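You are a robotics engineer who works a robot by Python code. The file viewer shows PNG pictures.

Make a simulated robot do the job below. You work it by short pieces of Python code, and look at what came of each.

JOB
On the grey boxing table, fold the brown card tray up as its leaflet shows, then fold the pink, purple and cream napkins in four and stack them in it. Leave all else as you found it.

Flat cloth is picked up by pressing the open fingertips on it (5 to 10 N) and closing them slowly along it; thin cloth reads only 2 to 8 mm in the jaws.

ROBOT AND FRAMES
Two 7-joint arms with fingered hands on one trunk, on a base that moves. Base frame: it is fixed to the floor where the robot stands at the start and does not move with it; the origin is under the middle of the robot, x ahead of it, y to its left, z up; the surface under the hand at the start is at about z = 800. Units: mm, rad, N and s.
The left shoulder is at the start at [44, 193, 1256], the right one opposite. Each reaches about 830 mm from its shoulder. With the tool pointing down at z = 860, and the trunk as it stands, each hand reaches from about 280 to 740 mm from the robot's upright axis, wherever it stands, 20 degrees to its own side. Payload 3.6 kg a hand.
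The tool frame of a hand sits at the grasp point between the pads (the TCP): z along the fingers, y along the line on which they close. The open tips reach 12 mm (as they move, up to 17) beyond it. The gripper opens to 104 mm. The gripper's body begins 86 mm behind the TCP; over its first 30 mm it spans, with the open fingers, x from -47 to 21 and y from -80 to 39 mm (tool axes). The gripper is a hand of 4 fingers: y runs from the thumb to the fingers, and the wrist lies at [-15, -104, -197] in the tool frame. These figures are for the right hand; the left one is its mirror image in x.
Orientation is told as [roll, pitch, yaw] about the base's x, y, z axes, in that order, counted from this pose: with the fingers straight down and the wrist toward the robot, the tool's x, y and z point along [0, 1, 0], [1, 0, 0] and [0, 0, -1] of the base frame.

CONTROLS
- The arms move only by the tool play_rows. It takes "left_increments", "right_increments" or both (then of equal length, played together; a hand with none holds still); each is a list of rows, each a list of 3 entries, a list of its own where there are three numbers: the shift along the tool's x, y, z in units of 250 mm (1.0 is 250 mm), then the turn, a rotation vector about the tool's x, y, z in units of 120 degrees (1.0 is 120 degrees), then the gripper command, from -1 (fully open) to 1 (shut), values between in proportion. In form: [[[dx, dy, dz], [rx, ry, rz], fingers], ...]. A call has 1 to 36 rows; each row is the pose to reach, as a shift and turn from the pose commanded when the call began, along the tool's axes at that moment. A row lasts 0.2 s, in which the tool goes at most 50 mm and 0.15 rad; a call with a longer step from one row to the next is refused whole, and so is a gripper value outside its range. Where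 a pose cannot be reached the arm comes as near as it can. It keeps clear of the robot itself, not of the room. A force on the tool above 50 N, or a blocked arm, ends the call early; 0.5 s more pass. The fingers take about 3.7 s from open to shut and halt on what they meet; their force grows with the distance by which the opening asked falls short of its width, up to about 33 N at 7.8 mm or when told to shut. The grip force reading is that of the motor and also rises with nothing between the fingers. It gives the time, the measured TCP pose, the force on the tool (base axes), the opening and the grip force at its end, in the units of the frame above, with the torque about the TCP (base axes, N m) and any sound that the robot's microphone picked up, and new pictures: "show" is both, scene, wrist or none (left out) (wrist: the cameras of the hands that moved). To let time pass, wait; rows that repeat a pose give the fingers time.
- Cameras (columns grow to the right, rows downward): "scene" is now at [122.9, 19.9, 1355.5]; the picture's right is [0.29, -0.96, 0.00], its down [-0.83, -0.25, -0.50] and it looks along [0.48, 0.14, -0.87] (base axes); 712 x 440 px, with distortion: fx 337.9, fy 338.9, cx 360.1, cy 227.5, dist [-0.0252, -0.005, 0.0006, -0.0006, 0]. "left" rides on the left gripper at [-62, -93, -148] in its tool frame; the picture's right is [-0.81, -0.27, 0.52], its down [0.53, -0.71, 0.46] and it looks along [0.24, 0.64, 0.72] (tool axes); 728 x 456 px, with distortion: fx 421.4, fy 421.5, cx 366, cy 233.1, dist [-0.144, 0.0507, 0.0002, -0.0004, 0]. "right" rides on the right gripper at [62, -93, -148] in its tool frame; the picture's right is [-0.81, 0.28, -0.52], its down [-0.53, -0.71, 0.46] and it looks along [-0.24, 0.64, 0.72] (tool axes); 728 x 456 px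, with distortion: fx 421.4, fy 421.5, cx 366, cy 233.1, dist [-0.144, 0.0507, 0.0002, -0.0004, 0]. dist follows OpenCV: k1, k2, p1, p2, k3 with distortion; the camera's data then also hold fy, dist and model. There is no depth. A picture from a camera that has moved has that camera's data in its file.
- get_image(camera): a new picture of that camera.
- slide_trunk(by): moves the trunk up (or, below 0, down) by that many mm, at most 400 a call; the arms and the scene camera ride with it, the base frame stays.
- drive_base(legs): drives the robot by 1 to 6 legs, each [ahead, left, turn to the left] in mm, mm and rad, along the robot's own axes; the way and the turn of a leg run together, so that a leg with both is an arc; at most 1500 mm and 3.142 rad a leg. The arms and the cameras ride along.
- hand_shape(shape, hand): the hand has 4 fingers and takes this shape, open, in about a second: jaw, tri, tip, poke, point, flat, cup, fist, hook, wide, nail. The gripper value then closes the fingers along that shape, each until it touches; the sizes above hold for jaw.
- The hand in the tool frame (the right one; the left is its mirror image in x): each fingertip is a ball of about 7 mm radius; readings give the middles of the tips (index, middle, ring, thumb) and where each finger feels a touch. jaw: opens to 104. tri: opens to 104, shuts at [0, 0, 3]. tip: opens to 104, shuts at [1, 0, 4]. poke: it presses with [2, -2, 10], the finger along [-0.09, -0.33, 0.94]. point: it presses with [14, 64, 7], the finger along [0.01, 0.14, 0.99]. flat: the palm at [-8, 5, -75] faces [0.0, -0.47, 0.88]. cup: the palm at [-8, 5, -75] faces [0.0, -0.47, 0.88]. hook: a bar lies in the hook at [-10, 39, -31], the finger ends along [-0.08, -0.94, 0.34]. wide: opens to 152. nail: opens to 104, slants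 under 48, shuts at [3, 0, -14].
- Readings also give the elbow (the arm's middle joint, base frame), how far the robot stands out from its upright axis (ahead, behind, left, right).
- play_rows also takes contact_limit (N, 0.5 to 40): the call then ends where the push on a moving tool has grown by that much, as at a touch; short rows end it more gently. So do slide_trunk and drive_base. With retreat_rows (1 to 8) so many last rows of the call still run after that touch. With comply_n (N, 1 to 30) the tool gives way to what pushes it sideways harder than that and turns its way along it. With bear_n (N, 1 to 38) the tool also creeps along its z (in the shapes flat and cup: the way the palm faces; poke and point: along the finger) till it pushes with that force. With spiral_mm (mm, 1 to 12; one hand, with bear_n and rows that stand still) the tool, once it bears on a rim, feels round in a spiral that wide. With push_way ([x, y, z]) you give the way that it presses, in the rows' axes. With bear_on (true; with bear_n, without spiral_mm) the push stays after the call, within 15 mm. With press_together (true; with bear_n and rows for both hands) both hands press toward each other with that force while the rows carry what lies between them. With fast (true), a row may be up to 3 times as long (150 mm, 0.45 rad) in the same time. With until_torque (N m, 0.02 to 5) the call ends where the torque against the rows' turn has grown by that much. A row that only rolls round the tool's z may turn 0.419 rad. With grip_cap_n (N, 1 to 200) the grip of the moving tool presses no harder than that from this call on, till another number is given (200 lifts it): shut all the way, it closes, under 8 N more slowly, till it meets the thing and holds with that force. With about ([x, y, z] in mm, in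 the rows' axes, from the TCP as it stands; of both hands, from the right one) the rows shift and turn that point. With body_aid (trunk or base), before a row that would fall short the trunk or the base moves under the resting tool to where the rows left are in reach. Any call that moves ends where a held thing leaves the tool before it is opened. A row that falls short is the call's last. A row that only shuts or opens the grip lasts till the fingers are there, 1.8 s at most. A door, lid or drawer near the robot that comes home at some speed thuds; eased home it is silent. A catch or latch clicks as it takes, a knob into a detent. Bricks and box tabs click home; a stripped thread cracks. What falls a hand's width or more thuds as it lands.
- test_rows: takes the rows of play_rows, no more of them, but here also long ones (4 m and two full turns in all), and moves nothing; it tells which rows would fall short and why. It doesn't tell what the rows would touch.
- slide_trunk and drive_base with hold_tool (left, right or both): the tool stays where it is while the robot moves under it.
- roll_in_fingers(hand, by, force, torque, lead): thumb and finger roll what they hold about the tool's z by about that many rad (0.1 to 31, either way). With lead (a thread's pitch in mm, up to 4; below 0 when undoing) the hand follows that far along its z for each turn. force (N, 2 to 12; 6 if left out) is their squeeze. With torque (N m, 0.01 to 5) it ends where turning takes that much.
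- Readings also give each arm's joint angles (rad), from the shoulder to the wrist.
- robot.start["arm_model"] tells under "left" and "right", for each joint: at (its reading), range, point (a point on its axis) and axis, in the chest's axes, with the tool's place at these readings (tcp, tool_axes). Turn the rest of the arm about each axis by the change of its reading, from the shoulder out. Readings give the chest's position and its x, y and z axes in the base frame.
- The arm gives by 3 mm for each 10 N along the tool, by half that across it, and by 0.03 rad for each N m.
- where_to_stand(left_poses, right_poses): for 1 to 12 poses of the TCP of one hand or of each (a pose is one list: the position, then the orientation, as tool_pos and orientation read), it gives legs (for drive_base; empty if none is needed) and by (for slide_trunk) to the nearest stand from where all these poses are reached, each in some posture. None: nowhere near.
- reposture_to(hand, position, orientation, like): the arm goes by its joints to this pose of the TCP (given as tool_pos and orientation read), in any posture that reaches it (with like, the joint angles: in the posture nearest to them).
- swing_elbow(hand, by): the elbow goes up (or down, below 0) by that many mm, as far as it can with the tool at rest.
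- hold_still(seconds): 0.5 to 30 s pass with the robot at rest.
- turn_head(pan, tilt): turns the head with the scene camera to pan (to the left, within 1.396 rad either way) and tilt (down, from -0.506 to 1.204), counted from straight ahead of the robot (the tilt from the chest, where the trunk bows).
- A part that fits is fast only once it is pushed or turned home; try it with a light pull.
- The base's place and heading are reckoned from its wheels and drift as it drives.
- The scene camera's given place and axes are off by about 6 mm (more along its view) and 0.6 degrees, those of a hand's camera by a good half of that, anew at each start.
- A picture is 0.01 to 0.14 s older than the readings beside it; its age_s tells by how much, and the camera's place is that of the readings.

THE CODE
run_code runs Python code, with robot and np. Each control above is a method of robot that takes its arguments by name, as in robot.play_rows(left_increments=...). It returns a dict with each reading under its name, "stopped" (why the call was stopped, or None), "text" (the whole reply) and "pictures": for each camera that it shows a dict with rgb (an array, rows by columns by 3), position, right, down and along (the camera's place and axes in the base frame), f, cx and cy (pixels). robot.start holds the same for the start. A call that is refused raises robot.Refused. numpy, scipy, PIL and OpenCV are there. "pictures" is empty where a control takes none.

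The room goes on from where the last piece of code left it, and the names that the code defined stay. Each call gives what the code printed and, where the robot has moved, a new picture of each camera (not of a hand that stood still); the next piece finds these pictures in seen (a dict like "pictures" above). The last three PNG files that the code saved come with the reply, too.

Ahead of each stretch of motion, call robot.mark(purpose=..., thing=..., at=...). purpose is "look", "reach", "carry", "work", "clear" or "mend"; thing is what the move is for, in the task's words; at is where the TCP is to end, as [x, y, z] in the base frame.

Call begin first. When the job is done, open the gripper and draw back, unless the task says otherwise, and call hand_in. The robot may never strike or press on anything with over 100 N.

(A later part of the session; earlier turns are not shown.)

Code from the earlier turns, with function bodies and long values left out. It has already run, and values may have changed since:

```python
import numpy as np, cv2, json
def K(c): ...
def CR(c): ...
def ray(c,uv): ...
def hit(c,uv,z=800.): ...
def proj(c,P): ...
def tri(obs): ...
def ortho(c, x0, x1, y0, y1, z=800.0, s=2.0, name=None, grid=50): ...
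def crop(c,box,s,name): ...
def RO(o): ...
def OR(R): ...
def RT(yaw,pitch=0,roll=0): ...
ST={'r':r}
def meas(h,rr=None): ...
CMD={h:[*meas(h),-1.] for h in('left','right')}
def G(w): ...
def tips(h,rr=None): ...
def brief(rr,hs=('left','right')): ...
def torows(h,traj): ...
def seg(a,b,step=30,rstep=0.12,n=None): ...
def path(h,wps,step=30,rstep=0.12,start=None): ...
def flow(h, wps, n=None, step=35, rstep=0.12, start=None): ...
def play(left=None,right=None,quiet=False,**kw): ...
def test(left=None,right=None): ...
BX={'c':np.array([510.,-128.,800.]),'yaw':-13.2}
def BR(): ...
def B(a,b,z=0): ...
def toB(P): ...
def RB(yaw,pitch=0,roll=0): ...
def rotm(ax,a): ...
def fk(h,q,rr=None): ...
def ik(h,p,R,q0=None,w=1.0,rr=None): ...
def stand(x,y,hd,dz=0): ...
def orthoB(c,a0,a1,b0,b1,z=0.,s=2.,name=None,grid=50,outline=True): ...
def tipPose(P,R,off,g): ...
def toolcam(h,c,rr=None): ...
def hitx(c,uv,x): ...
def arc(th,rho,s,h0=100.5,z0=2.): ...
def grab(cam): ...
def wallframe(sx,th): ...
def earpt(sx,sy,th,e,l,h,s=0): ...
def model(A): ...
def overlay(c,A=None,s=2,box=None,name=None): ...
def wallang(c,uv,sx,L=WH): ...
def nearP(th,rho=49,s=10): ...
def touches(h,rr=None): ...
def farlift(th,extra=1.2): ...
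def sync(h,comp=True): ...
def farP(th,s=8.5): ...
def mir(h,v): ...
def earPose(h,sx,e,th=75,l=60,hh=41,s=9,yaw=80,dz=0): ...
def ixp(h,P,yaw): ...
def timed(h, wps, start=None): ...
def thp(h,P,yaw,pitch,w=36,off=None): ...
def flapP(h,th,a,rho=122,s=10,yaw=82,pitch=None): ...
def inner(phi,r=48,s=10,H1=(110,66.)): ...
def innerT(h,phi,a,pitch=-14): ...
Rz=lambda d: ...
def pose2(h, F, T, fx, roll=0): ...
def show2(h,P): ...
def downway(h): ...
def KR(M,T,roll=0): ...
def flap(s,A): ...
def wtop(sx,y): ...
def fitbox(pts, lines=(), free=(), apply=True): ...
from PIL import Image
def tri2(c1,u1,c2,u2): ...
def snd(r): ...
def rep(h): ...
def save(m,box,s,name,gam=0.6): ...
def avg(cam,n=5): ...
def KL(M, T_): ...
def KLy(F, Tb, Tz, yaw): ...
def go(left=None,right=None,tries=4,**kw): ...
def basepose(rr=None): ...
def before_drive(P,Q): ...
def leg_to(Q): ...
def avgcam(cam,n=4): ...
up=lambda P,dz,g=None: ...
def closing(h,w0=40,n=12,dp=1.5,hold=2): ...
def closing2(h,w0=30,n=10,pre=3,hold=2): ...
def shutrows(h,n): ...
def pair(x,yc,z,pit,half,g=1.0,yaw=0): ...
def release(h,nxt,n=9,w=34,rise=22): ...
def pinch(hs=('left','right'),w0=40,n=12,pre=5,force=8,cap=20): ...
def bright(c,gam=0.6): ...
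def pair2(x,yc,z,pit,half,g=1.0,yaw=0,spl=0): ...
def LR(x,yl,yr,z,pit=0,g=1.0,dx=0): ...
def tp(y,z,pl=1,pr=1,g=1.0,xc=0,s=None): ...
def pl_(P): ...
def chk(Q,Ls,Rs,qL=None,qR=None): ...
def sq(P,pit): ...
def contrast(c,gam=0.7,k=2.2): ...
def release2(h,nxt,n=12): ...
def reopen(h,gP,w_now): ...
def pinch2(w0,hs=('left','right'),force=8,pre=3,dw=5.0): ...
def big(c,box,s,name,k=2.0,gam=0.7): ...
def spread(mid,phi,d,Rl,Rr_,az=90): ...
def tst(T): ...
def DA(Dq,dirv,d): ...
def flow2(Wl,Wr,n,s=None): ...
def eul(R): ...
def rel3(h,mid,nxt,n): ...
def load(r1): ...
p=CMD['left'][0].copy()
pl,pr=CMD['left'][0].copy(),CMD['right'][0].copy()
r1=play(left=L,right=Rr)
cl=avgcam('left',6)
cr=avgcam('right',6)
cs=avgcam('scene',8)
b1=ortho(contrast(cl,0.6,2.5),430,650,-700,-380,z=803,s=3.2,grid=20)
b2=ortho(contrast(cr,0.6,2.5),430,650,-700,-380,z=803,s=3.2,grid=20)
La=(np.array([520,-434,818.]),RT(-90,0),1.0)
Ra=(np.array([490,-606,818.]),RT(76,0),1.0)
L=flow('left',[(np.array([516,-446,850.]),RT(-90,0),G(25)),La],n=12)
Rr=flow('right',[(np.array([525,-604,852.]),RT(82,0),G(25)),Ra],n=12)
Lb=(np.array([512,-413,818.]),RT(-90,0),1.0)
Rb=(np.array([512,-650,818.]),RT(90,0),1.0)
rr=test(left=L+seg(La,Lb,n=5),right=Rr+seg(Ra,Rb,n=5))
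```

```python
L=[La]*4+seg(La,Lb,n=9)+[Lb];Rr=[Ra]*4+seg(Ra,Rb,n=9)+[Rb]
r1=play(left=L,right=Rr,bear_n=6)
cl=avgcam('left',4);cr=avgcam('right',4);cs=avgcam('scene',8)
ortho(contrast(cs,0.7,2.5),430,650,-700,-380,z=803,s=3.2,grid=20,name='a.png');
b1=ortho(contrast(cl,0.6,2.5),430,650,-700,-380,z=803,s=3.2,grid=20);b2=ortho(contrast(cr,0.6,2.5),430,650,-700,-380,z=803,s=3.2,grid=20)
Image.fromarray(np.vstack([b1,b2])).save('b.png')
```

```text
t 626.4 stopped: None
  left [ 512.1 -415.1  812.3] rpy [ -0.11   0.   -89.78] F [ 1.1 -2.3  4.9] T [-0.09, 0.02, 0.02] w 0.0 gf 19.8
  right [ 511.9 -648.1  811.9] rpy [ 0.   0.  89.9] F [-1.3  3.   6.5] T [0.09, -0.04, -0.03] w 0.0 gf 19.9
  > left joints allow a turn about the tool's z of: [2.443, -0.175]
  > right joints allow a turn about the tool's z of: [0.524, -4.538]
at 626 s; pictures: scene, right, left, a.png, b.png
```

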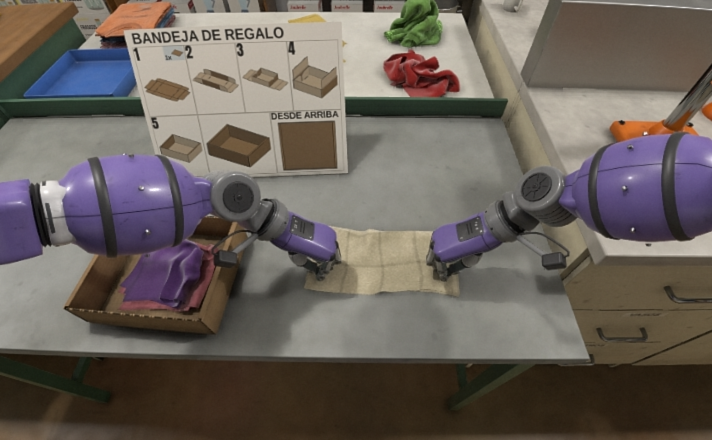

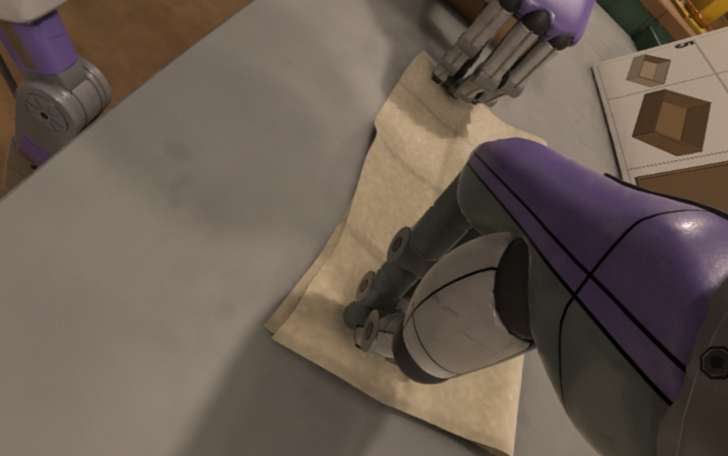

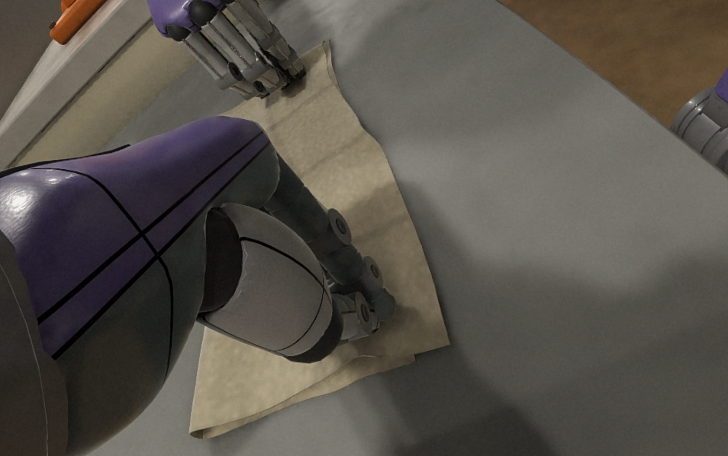

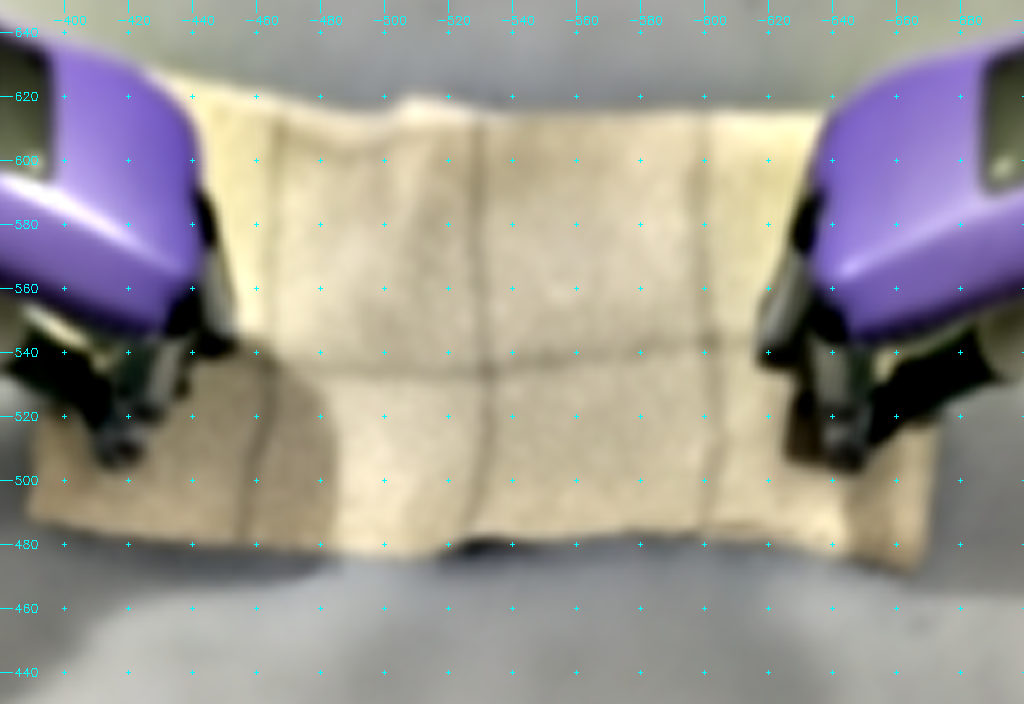

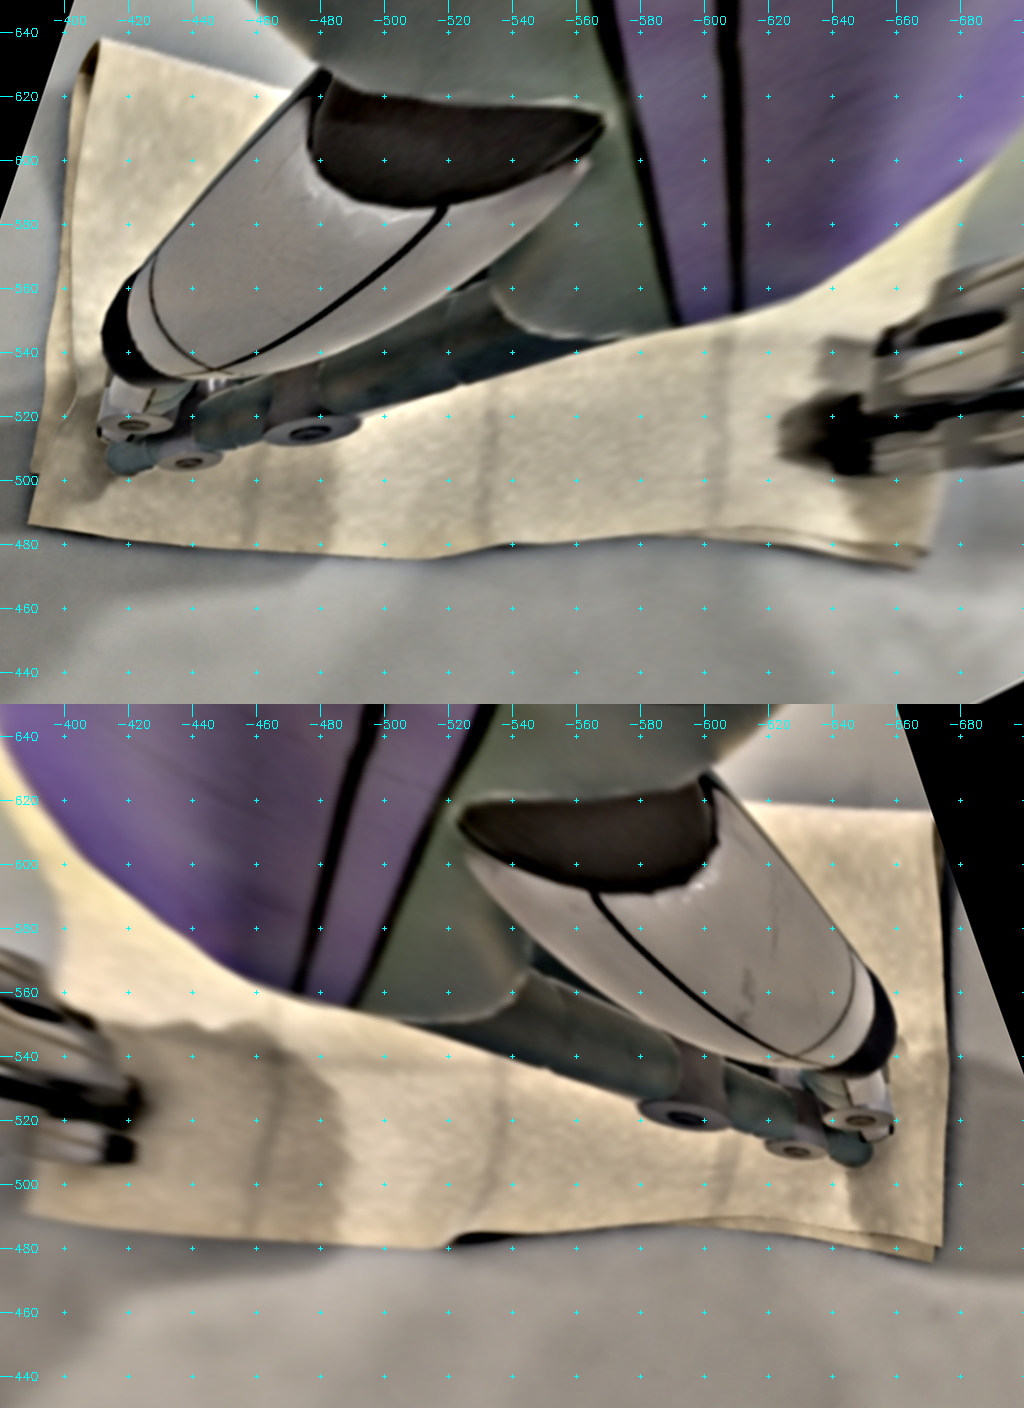

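```python
for h in ('left','right'): sync(h,comp=False); CMD[h][2]=1.0
Lp=(np.array([515,-524,817.]),RT(-90,-0.5),G(80));Rp=(np.array([593,-541,818.]),RT(90,-0.6),G(80))
pl,pr=CMD['left'][0].copy(),CMD['right'][0].copy()
Wl=[(pl+[0,0,16],RT(-90,0),G(4)),(np.array([513,-450,846.]),RT(-90,0),G(40)),(np.array([514,-508,842.]),RT(-90,-.5),G(76)),Lp]
Wr=[(pr+[0,0,16],RT(90,0),G(4)),(np.array([580,-625,848.]),RT(90,0),G(40)),(np.array([594,-558,844.]),RT(90,-.6),G(76)),Rp]
L,Rr=flow2(Wl,Wr,16,s=np.cumsum([0,.6,1.4,1.5,1]))
rr=test(left=L,right=Rr)
if rr['text'].startswith('every'):
    robot.mark(purpose='reach',thing='cream napkin: midline for the second fold',at=[515,-524,812])
    r0=play(left=L,right=Rr)
    robot.mark(purpose='work',thing='cream napkin: pinch up its midline for the second fold',at=[515,-524,812])
    r1=pinch(w0=80,n=19,pre=4,force=8.5);load(r1)
    cl=avgcam('left',8);cr=avgcam('right',6);cs=avgcam('scene',8)
    ortho(contrast(cs,0.7,2.5),430,650,-700,-380,z=803,s=3.2,grid=20,name='a.png');
    b1=ortho(contrast(cl,0.6,3),430,650,-700,-380,z=803,s=3.2,grid=20);b2=ortho(contrast(cr,0.6,3),430,650,-700,-380,z=803,s=3.2,grid=20)
    Image.fromarray(np.vstack([b1,b2])).save('b.png')
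    big(cl,(350,230,480,360),7,'c.png',k=2.0,gam=0.45)
```

```text
every row is in reach
left fingertips at the last pose, as now bent (base frame): [[508.0, -524.0, 809.0], [526.0, -527.0, 810.0], [542.0, -522.0, 813.0], [517.0, -522.0, 812.0]]
right fingertips at the last pose, as now bent (base frame): [[587.0, -541.0, 810.0], [604.0, -543.0, 811.0], [621.0, -545.0, 813.0], [594.0, -546.0, 812.0]]
t 630.0 stopped: None
  left [ 514.4 -521.6  813.6] rpy [ -0.29  -0.17 -89.9 ] F [0.2 0.6 0. ] T [-0.06, 0.02, -0.01] w 81.5 gf 0.0
  right [ 593.3 -543.4  814.5] rpy [ 0.17 -0.17 89.9 ] F [-0.2  0.7 -0.1] T [-0.06, -0.04, 0.0] w 80.7 gf 0.0
  > left joints allow a turn about the tool's z of: [1.571, -0.175]
  > right joints allow a turn about the tool's z of: [0.524, -0.698]
pinch: None [10.5, 8.4] [[1.7, -0.7, 9.4], [-1.2, 0.1, 7.4]]
left [515.4, -523.6, 811.1] [[-6.2, 11.1, 3.0], [10.2, 11.1, 1.7], [28.3, 11.6, 0.5], [-0.8, -5.0, 1.4]] None 19.8
right [593.0, -542.6, 810.7] [[4.9, 11.6, 2.7], [-11.8, 10.5, 3.0], [-28.6, 6.7, 1.2], [1.2, -4.1, 0.7]] None 19.4
left [ 1.5 -1.3  9.4] [-0.11  0.06  0.01] load centre toward fingers 12 w 10.5 [[-6.2, 11.1, 3.0], [10.2, 11.1, 1.7], [28.3, 11.6, 0.5], [-0.8, -5.0, 1.4]]
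right [-1.  -0.6  7.5] [0.1  0.05 0.01] load centre toward fingers 13 w 8.4 [[4.9, 11.6, 2.7], [-11.8, 10.5, 3.0], [-28.6, 6.7, 1.2], [1.2, -4.1, 0.7]]
at 640 s; pictures: scene, right, left, a.png, b.png, c.png
```

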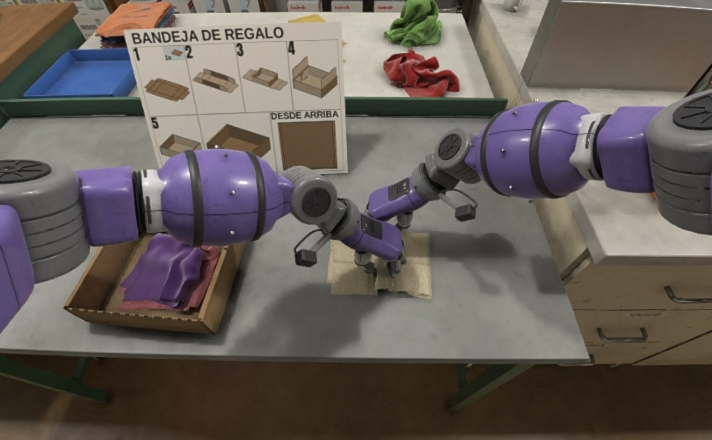

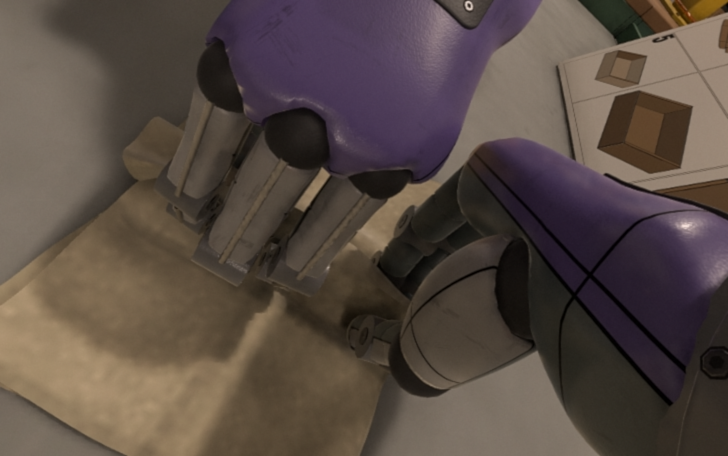

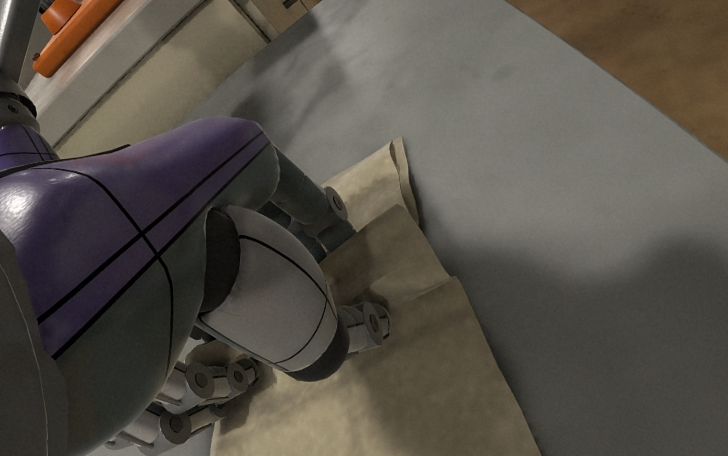

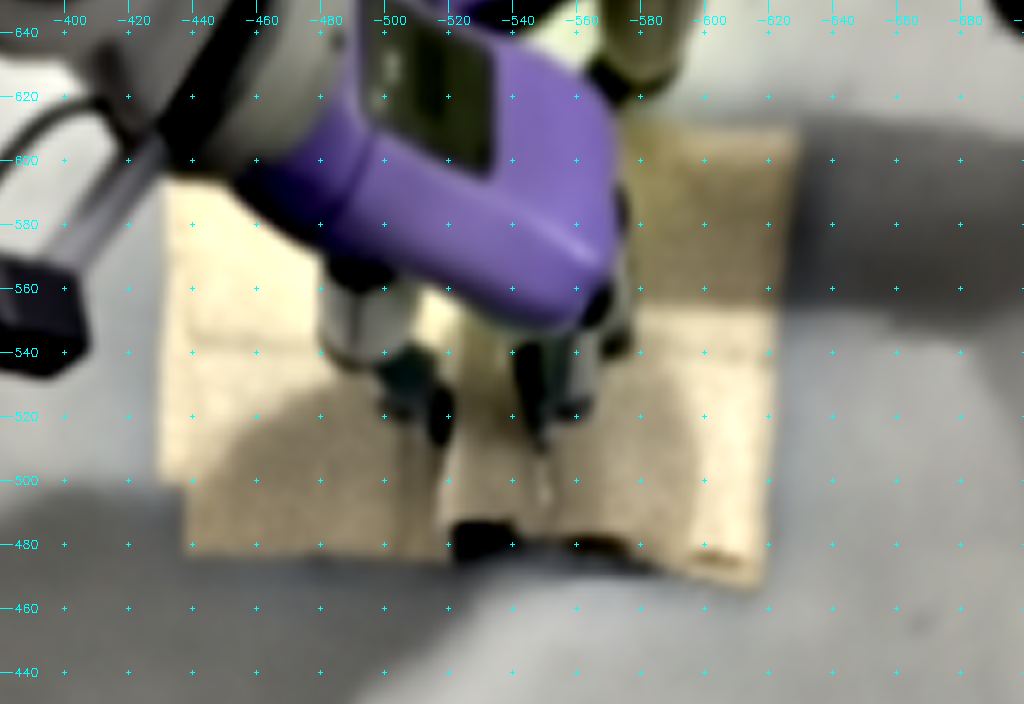

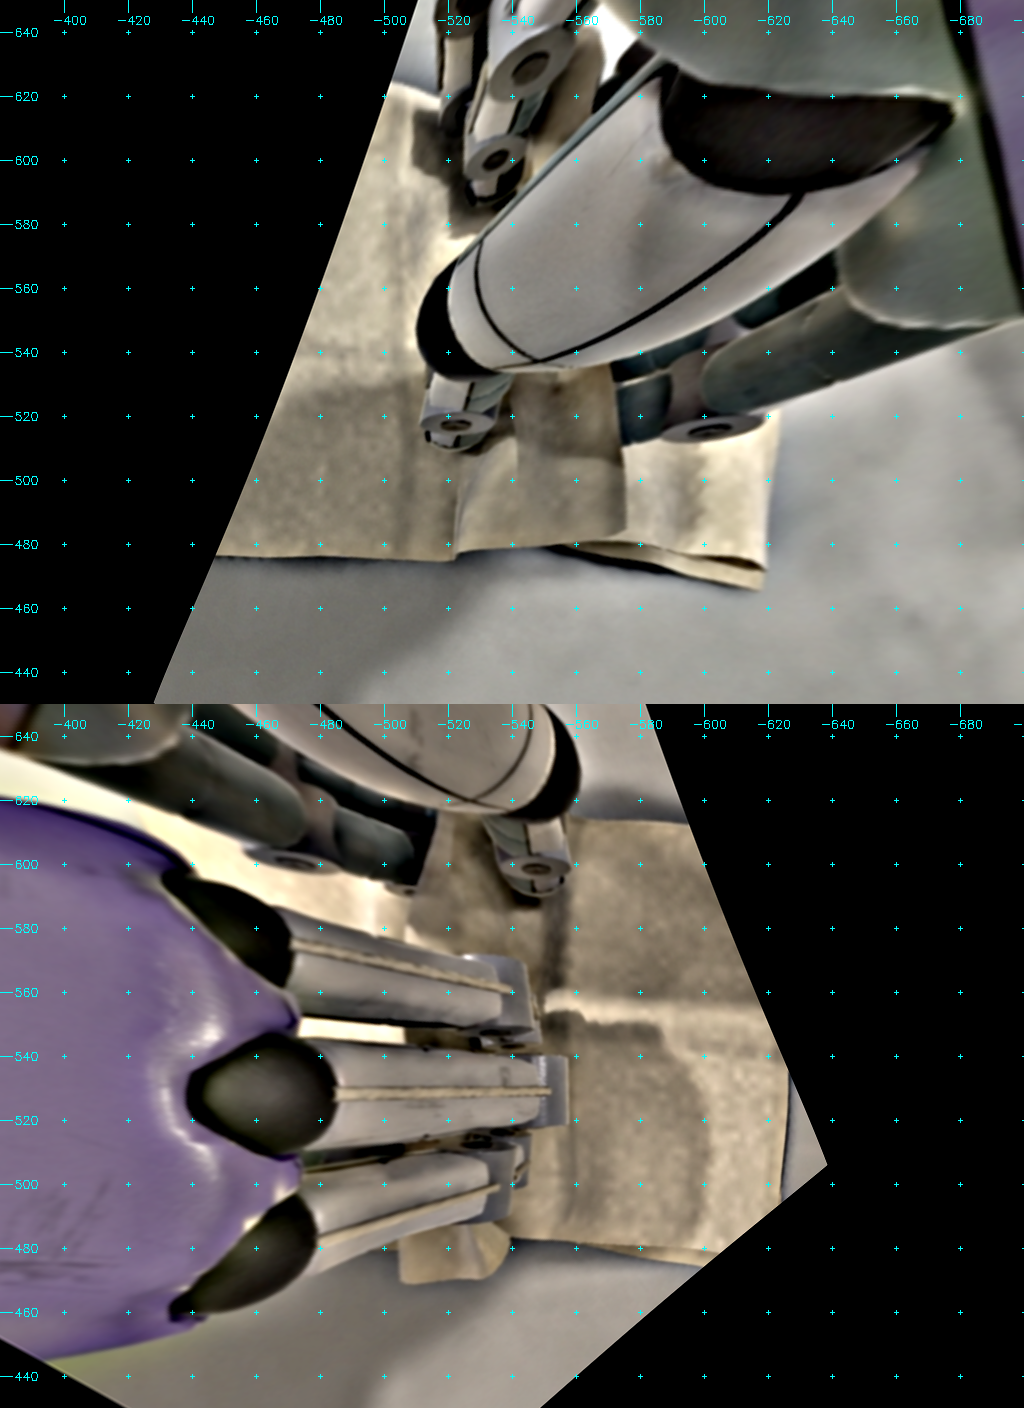

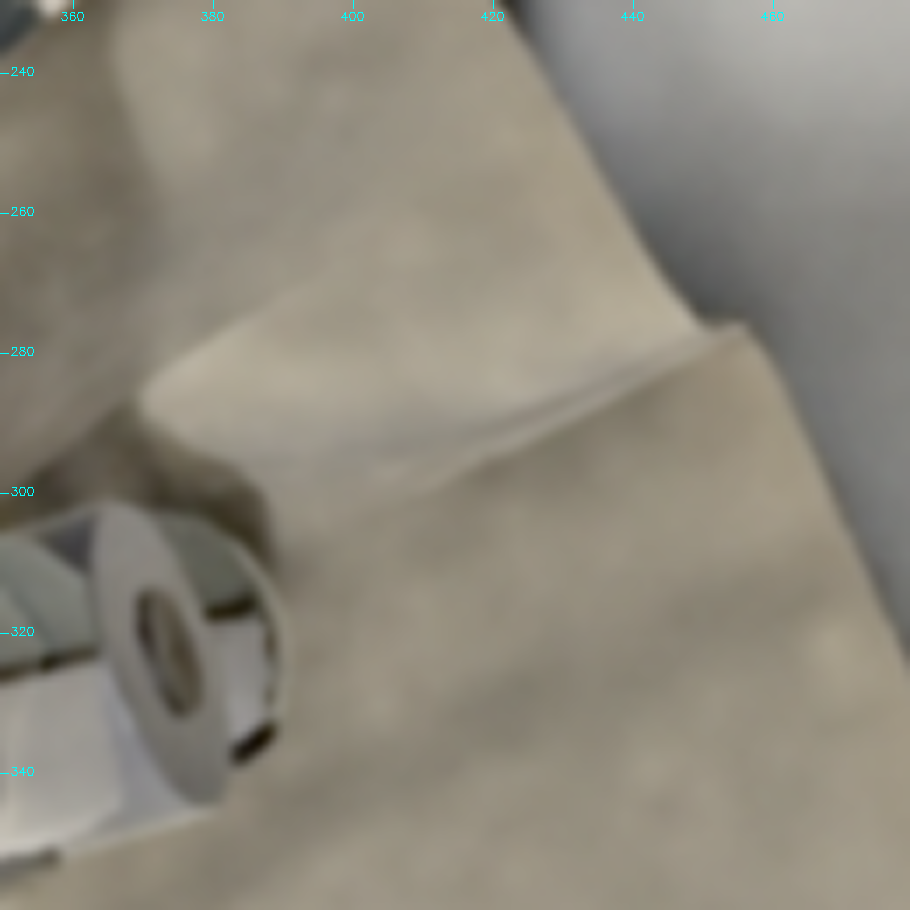

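```python
robot.mark(purpose='mend',thing='cream napkin: centre both pinches on the ridge',at=[515,-529,812])
pL=np.r_[515,-524,CMD['left'][0][2]+1];pR=np.r_[593,-542,CMD['right'][0][2]+0.8]
ws=(14,19,24,29,34,39,42)
r1=play(left=[(pL,RT(-90,-0.5),G(w)) for w in ws],right=[(pR,RT(90,-0.6),G(w)) for w in ws],bear_n=4.5);load(r1)
for h in ('left','right'): sync(h,comp=False); CMD[h][2]=G(42)
pL,pR=CMD['left'][0]+[0,0,5],CMD['right'][0]+[0,0,5]
r2=play(left=[(pL,RT(-90,-0.5),G(42))],right=[(pR,RT(90,-0.6),G(42))])
cl=avgcam('left',8);cr=avgcam('right',6);cs=avgcam('scene',8)
ortho(contrast(cs,0.7,2.5),430,650,-700,-380,z=803,s=3.2,grid=20,name='a.png');
b1=ortho(contrast(cl,0.6,3),430,650,-700,-380,z=803,s=3.2,grid=20);b2=ortho(contrast(cr,0.6,3),430,650,-700,-380,z=803,s=3.2,grid=20)
Image.fromarray(np.vstack([b1,b2])).save('b.png')
print(tips('left'),tips('right'))
```

```text
t 643.9 stopped: None
  left [ 514.5 -524.   811.8] rpy [ -0.11  -0.69 -89.9 ] F [-0.1 -0.4  7.5] T [-0.03, 0.06, -0.02] w 24.8 gf 1.0
  right [ 593.1 -541.8  810.9] rpy [-0.11 -0.52 89.9 ] F [-0.5  0.5  6.6] T [0.05, -0.05, -0.01] w 21.9 gf 0.3
  > left_mean force: [0.43, -0.11, 4.85]
  > right_mean force: [-0.55, 0.46, 4.99]
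  > left joints allow a turn about the tool's z of: [1.571, -0.175]
  > right joints allow a turn about the tool's z of: [1.571, -0.698]
left [-0.3 -1.   7.5] [ 0.03  0.04 -0.01] load centre toward fingers -4 w 24.8 [[-5.6, 16.1, 3.4], [10.6, 17.8, 3.5], [28.9, 13.8, 0.8], [0.0, -17.4, 2.4]]
right [-0.3 -0.2  6.7] [ 0.11 -0.01 -0.01] load centre toward fingers 16 w 21.9 [[6.3, 15.1, 2.7], [-11.0, 17.7, 3.3], [-28.2, 13.6, 1.6], [0.7, -16.1, 2.2]]
t 644.6 stopped: None
  left [ 514.2 -522.1  813.3] rpy [ -0.17  -0.52 -89.9 ] F [0.5 0.3 0. ] T [-0.05, 0.05, -0.02] w 24.3 gf 0.3
  right [ 592.9 -543.   812.8] rpy [ 0.   -0.29 89.9 ] F [ 0.  -0.1  0.1] T [0.01, -0.02, -0.01] w 20.5 gf 0.0
  > left joints allow a turn about the tool's z of: [1.571, -0.175]
  > right joints allow a turn about the tool's z of: [1.571, -0.698]
[[ 509.22 -540.64  809.88]
 [ 524.82 -539.91  809.93]
 [ 542.02 -534.47  811.43]
 [ 514.95 -501.93  809.72]] [[ 586.73 -526.37  808.78]
 [ 604.23 -524.61  810.29]
 [ 620.62 -531.65  812.86]
 [ 592.97 -560.79  810.01]]
at 645 s; pictures: scene, right, left, a.png, b.png
```

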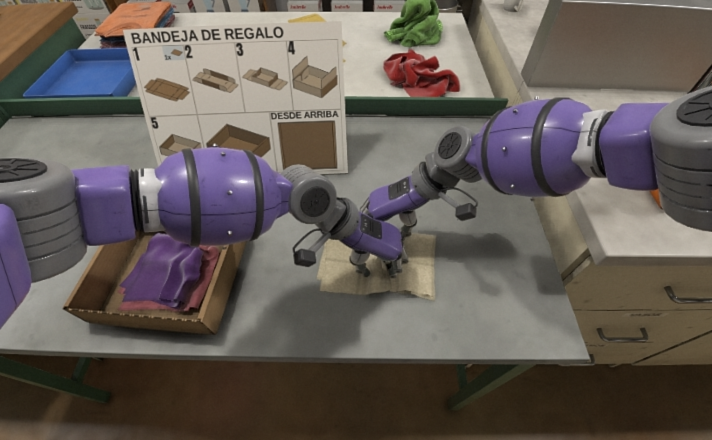

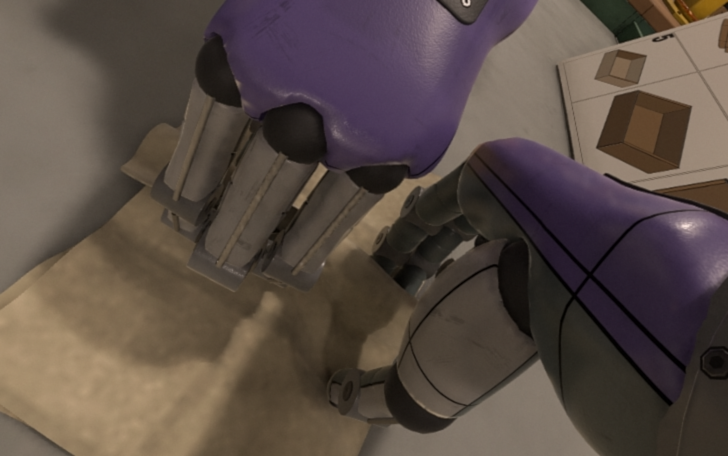

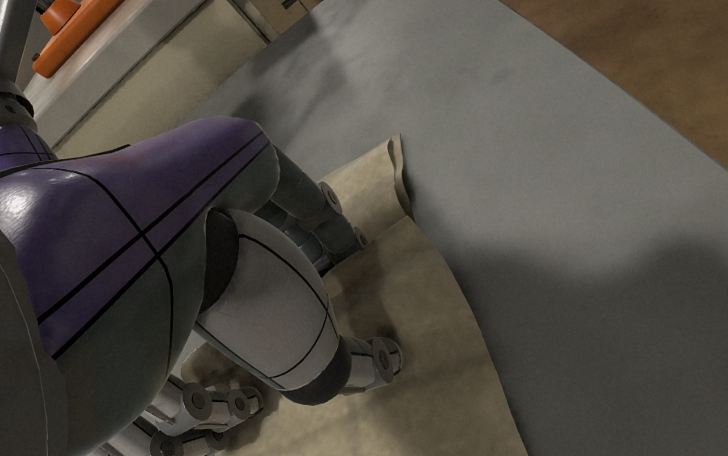

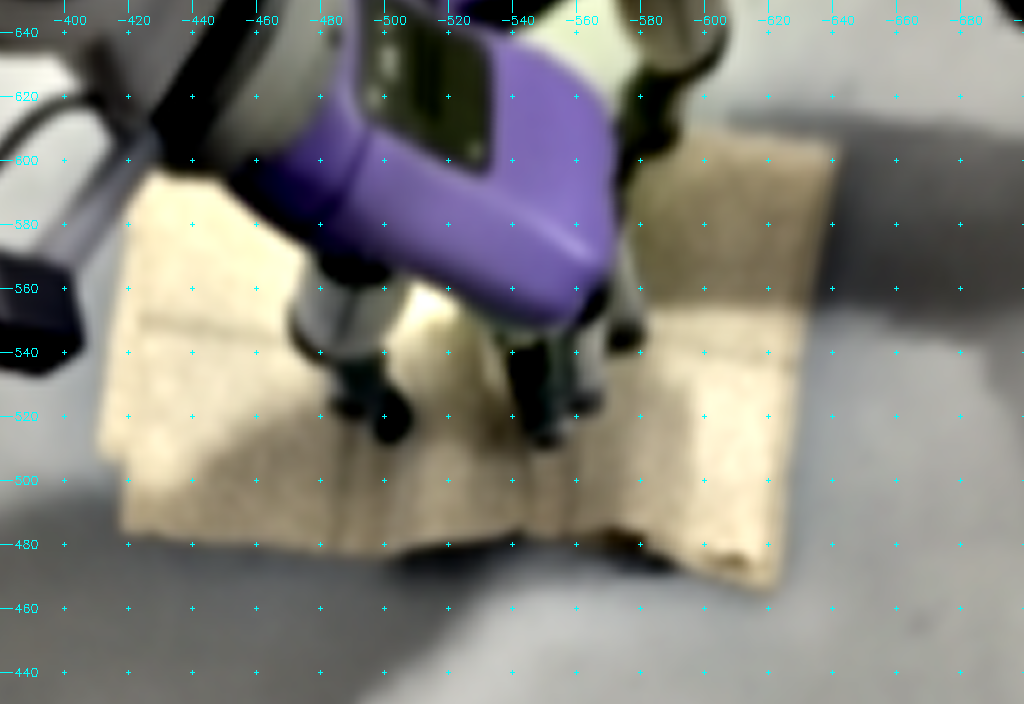

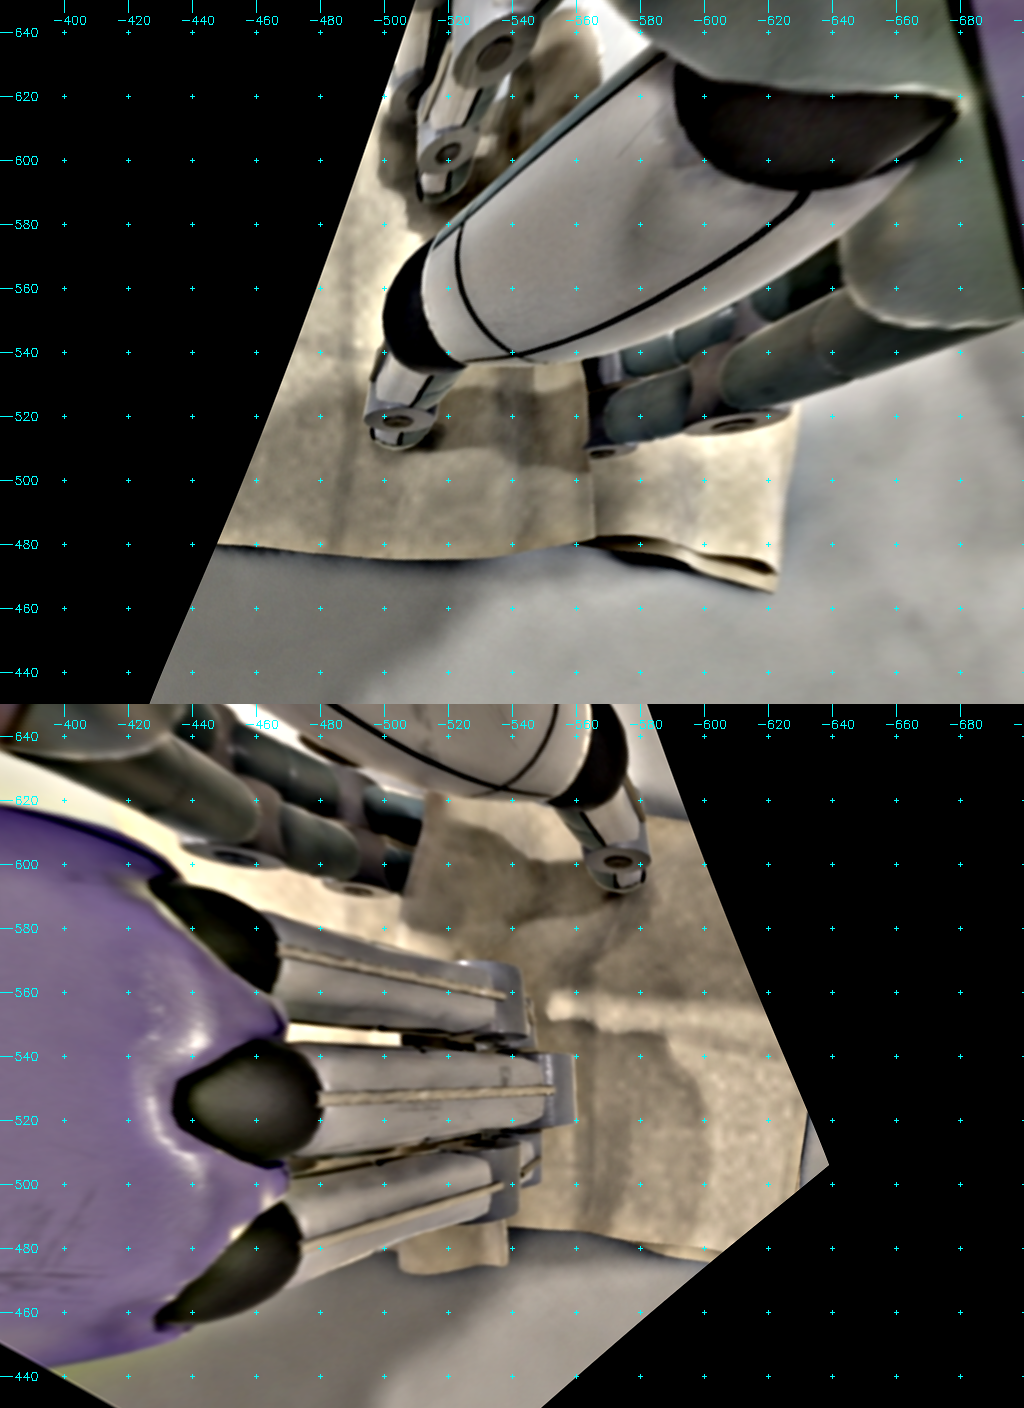

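```python
pL0,pR0=CMD['left'][0].copy(),CMD['right'][0].copy()
g42=G(42)
L=[(np.array([514.5,-523,817.]),RT(-90,-.5),g42),(np.array([515,-524.5,818.]),RT(-90,-.5),g42),(np.array([515,-524.5,816.]),RT(-90,-.5),g42)]
Rr=[(np.array([593,-541,817.]),RT(90,-.6),g42),(np.array([593,-533,818.]),RT(90,-.6),g42),(np.array([593,-532,816.]),RT(90,-.6),g42)]
r0=play(left=L,right=Rr)
robot.mark(purpose='work',thing='cream napkin: pinch up its midline for the second fold',at=[515,-524.5,812])
r1=pinch(w0=42,n=9,pre=3,force=8);load(r1)
cl=avgcam('left',8);cr=avgcam('right',6);cs=avgcam('scene',8)
ortho(contrast(cs,0.7,2.5),430,650,-700,-380,z=803,s=3.2,grid=20,name='a.png');
b1=ortho(contrast(cl,0.6,3),430,650,-700,-380,z=803,s=3.2,grid=20);b2=ortho(contrast(cr,0.6,3),430,650,-700,-380,z=803,s=3.2,grid=20)
Image.fromarray(np.vstack([b1,b2])).save('b.png')
print(tips('left'),tips('right'))
```

```text
t 646.2 stopped: None
  left [ 514.4 -523.4  812.9] rpy [ -0.17  -0.52 -89.9 ] F [0.1 0.3 0.3] T [-0.02, 0.01, 0.01] w 24.3 gf 0.9
  right [ 592.9 -533.1  813.4] rpy [ 0.   -0.29 89.9 ] F [-0.3  0.  -0.2] T [0.02, -0.05, -0.02] w 40.2 gf 0.0
  > left joints allow a turn about the tool's z of: [1.396, -0.175]
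  > right joints allow a turn about the tool's z of: [0.524, -0.698]
pinch: None [6.2, 8.4] [[2.2, -0.3, 8.5], [-1.3, -0.8, 10.4]]
left [515.1, -524.6, 811.8] [[-6.7, 8.9, 3.3], [10.7, 7.7, 2.5], [27.7, 7.2, 0.8], [-0.8, -6.9, 1.0]] None 19.8
right [592.4, -531.7, 810.9] [[4.4, 11.5, 3.2], [-11.2, 11.3, 3.2], [-27.8, 6.9, 2.4], [0.6, -3.9, 0.3]] None 20.3
left [ 2.1 -0.6  8.2] [-0.09  0.08 -0.04] load centre toward fingers 11 w 6.2 [[-6.7, 8.9, 3.3], [10.7, 7.7, 2.5], [27.7, 7.2, 0.8], [-0.8, -6.9, 1.0]]
right [-1.  -0.8 10.6] [0.05 0.07 0.03] load centre toward fingers 5 w 8.4 [[4.4, 11.5, 3.2], [-11.2, 11.3, 3.2], [-27.8, 6.9, 2.4], [0.6, -3.9, 0.3]]
[[ 508.4  -533.52  808.55]
 [ 525.8  -532.32  809.38]
 [ 542.8  -531.81  811.11]
 [ 514.3  -517.71  810.75]] [[ 588.03 -520.16  807.81]
 [ 603.63 -520.39  807.84]
 [ 620.22 -524.83  808.62]
 [ 591.79 -535.6   810.56]]
at 653 s; pictures: scene, right, left, a.png, b.png
```

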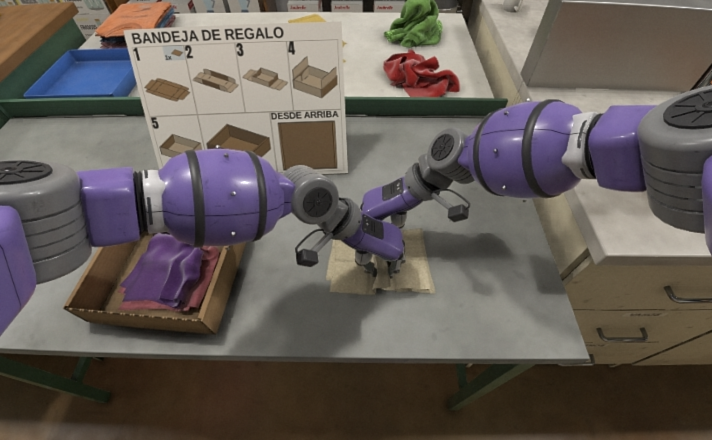

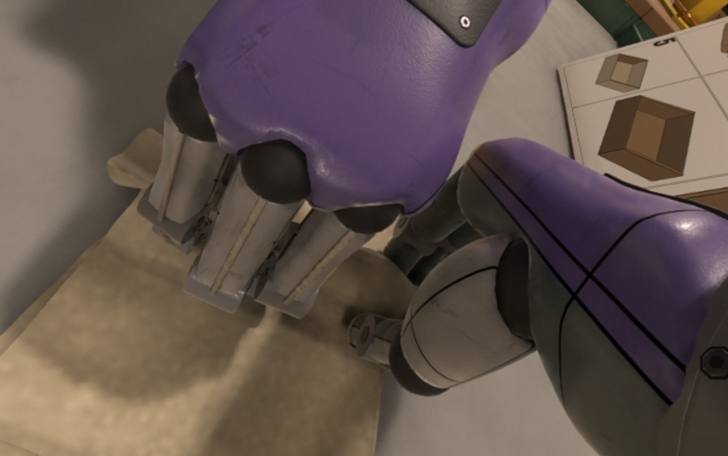

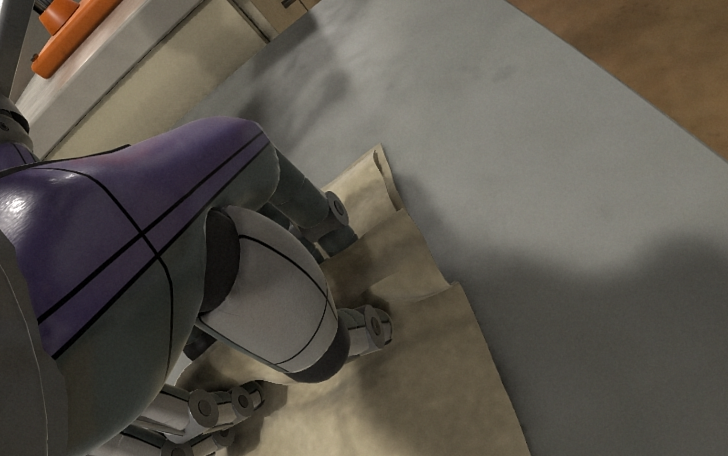

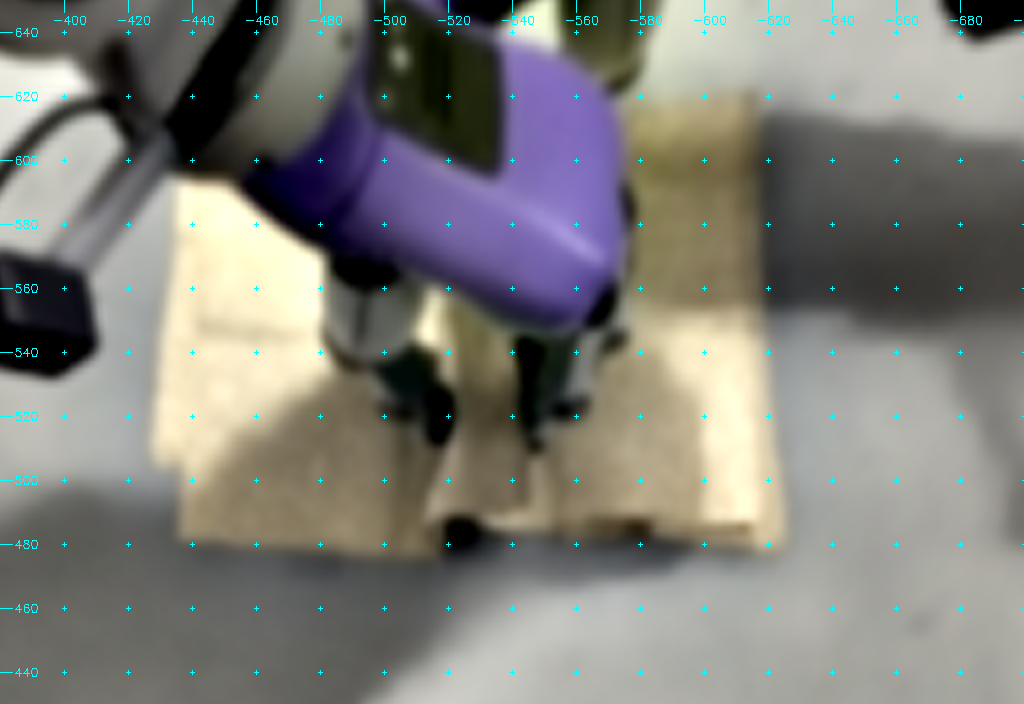

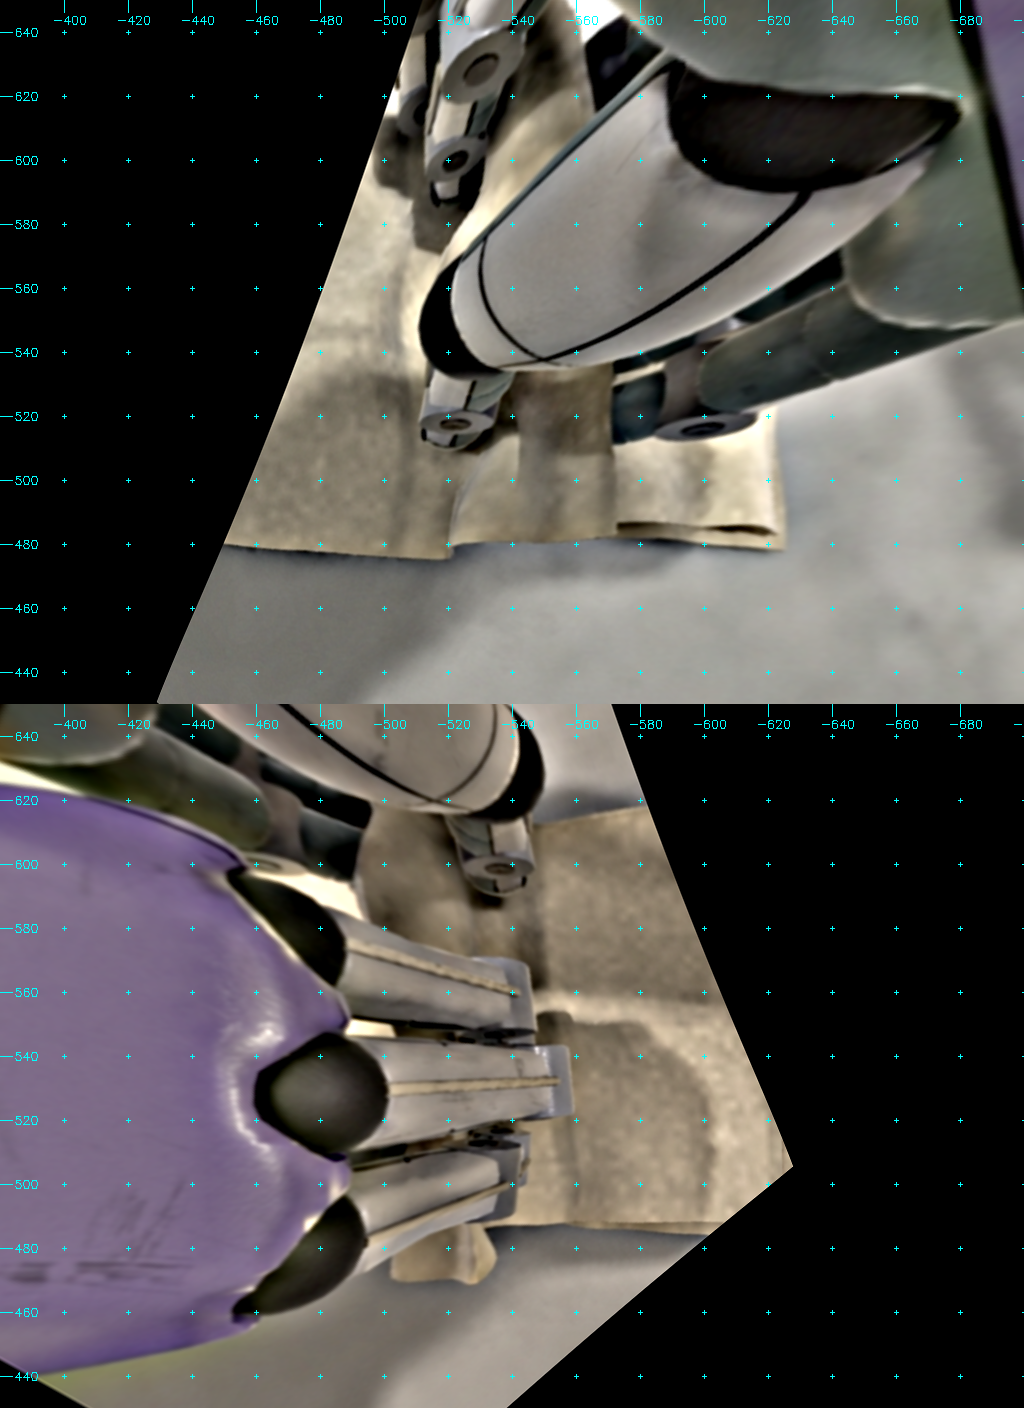

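```python
print(BX)
for h in ('left','right'): sync(h); CMD[h][2]=1.0
Ll=(np.array([514.5,-526,950.]),RT(-90,1),1.0);Rl=(np.array([592,-529,950.]),RT(90,1),1.0)
L=flow('left',[Ll],n=11);Rr=flow('right',[Rl],n=11)
rr=test(left=L,right=Rr)
if rr['text'].startswith('every'):
    robot.mark(purpose='carry',thing='cream napkin, folded in four, to the tray',at=list(np.round(B(-32,24,44))))
    rr=play(left=L,right=Rr)
    cl=avgcam('left',4);cr=avgcam('right',4);cs=avgcam('scene',6)
    big(cs,(310,170,460,310),7,'a.png');Image.fromarray(np.vstack([contrast(cl)['rgb'],contrast(cr)['rgb']])).resize((1092,1368),Image.LANCZOS).save('b.png')
```

```text
{'c': array([ 506., -136.,  799.]), 'yaw': -3.3}
every row is in reach
left fingertips at the last pose, as now bent (base frame): [[508.0, -533.0, 944.0], [526.0, -532.0, 944.0], [542.0, -531.0, 946.0], [514.0, -517.0, 947.0]]
right fingertips at the last pose, as now bent (base frame): [[587.0, -520.0, 945.0], [603.0, -519.0, 945.0], [620.0, -523.0, 947.0], [591.0, -534.0, 948.0]]
t 656.4 stopped: None
  left [ 515.4 -524.4  947.8] rpy [ -0.11   0.8  -90.01] F [ 0.6  0.2 -0.2] T [-0.08, 0.04, -0.03] w 5.1 gf 19.9
  right [ 592.7 -530.1  948.4] rpy [ 0.17  1.2  90.41] F [-0.9  0.4 -0.3] T [-0.01, -0.1, -0.04] w 7.0 gf 20.0
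  > left joints allow a turn about the tool's z of: [1.222, -2.793]
  > right joints allow a turn about the tool's z of: [0.524, -2.269]
at 658 s; pictures: scene, right, left, a.png, b.png
```

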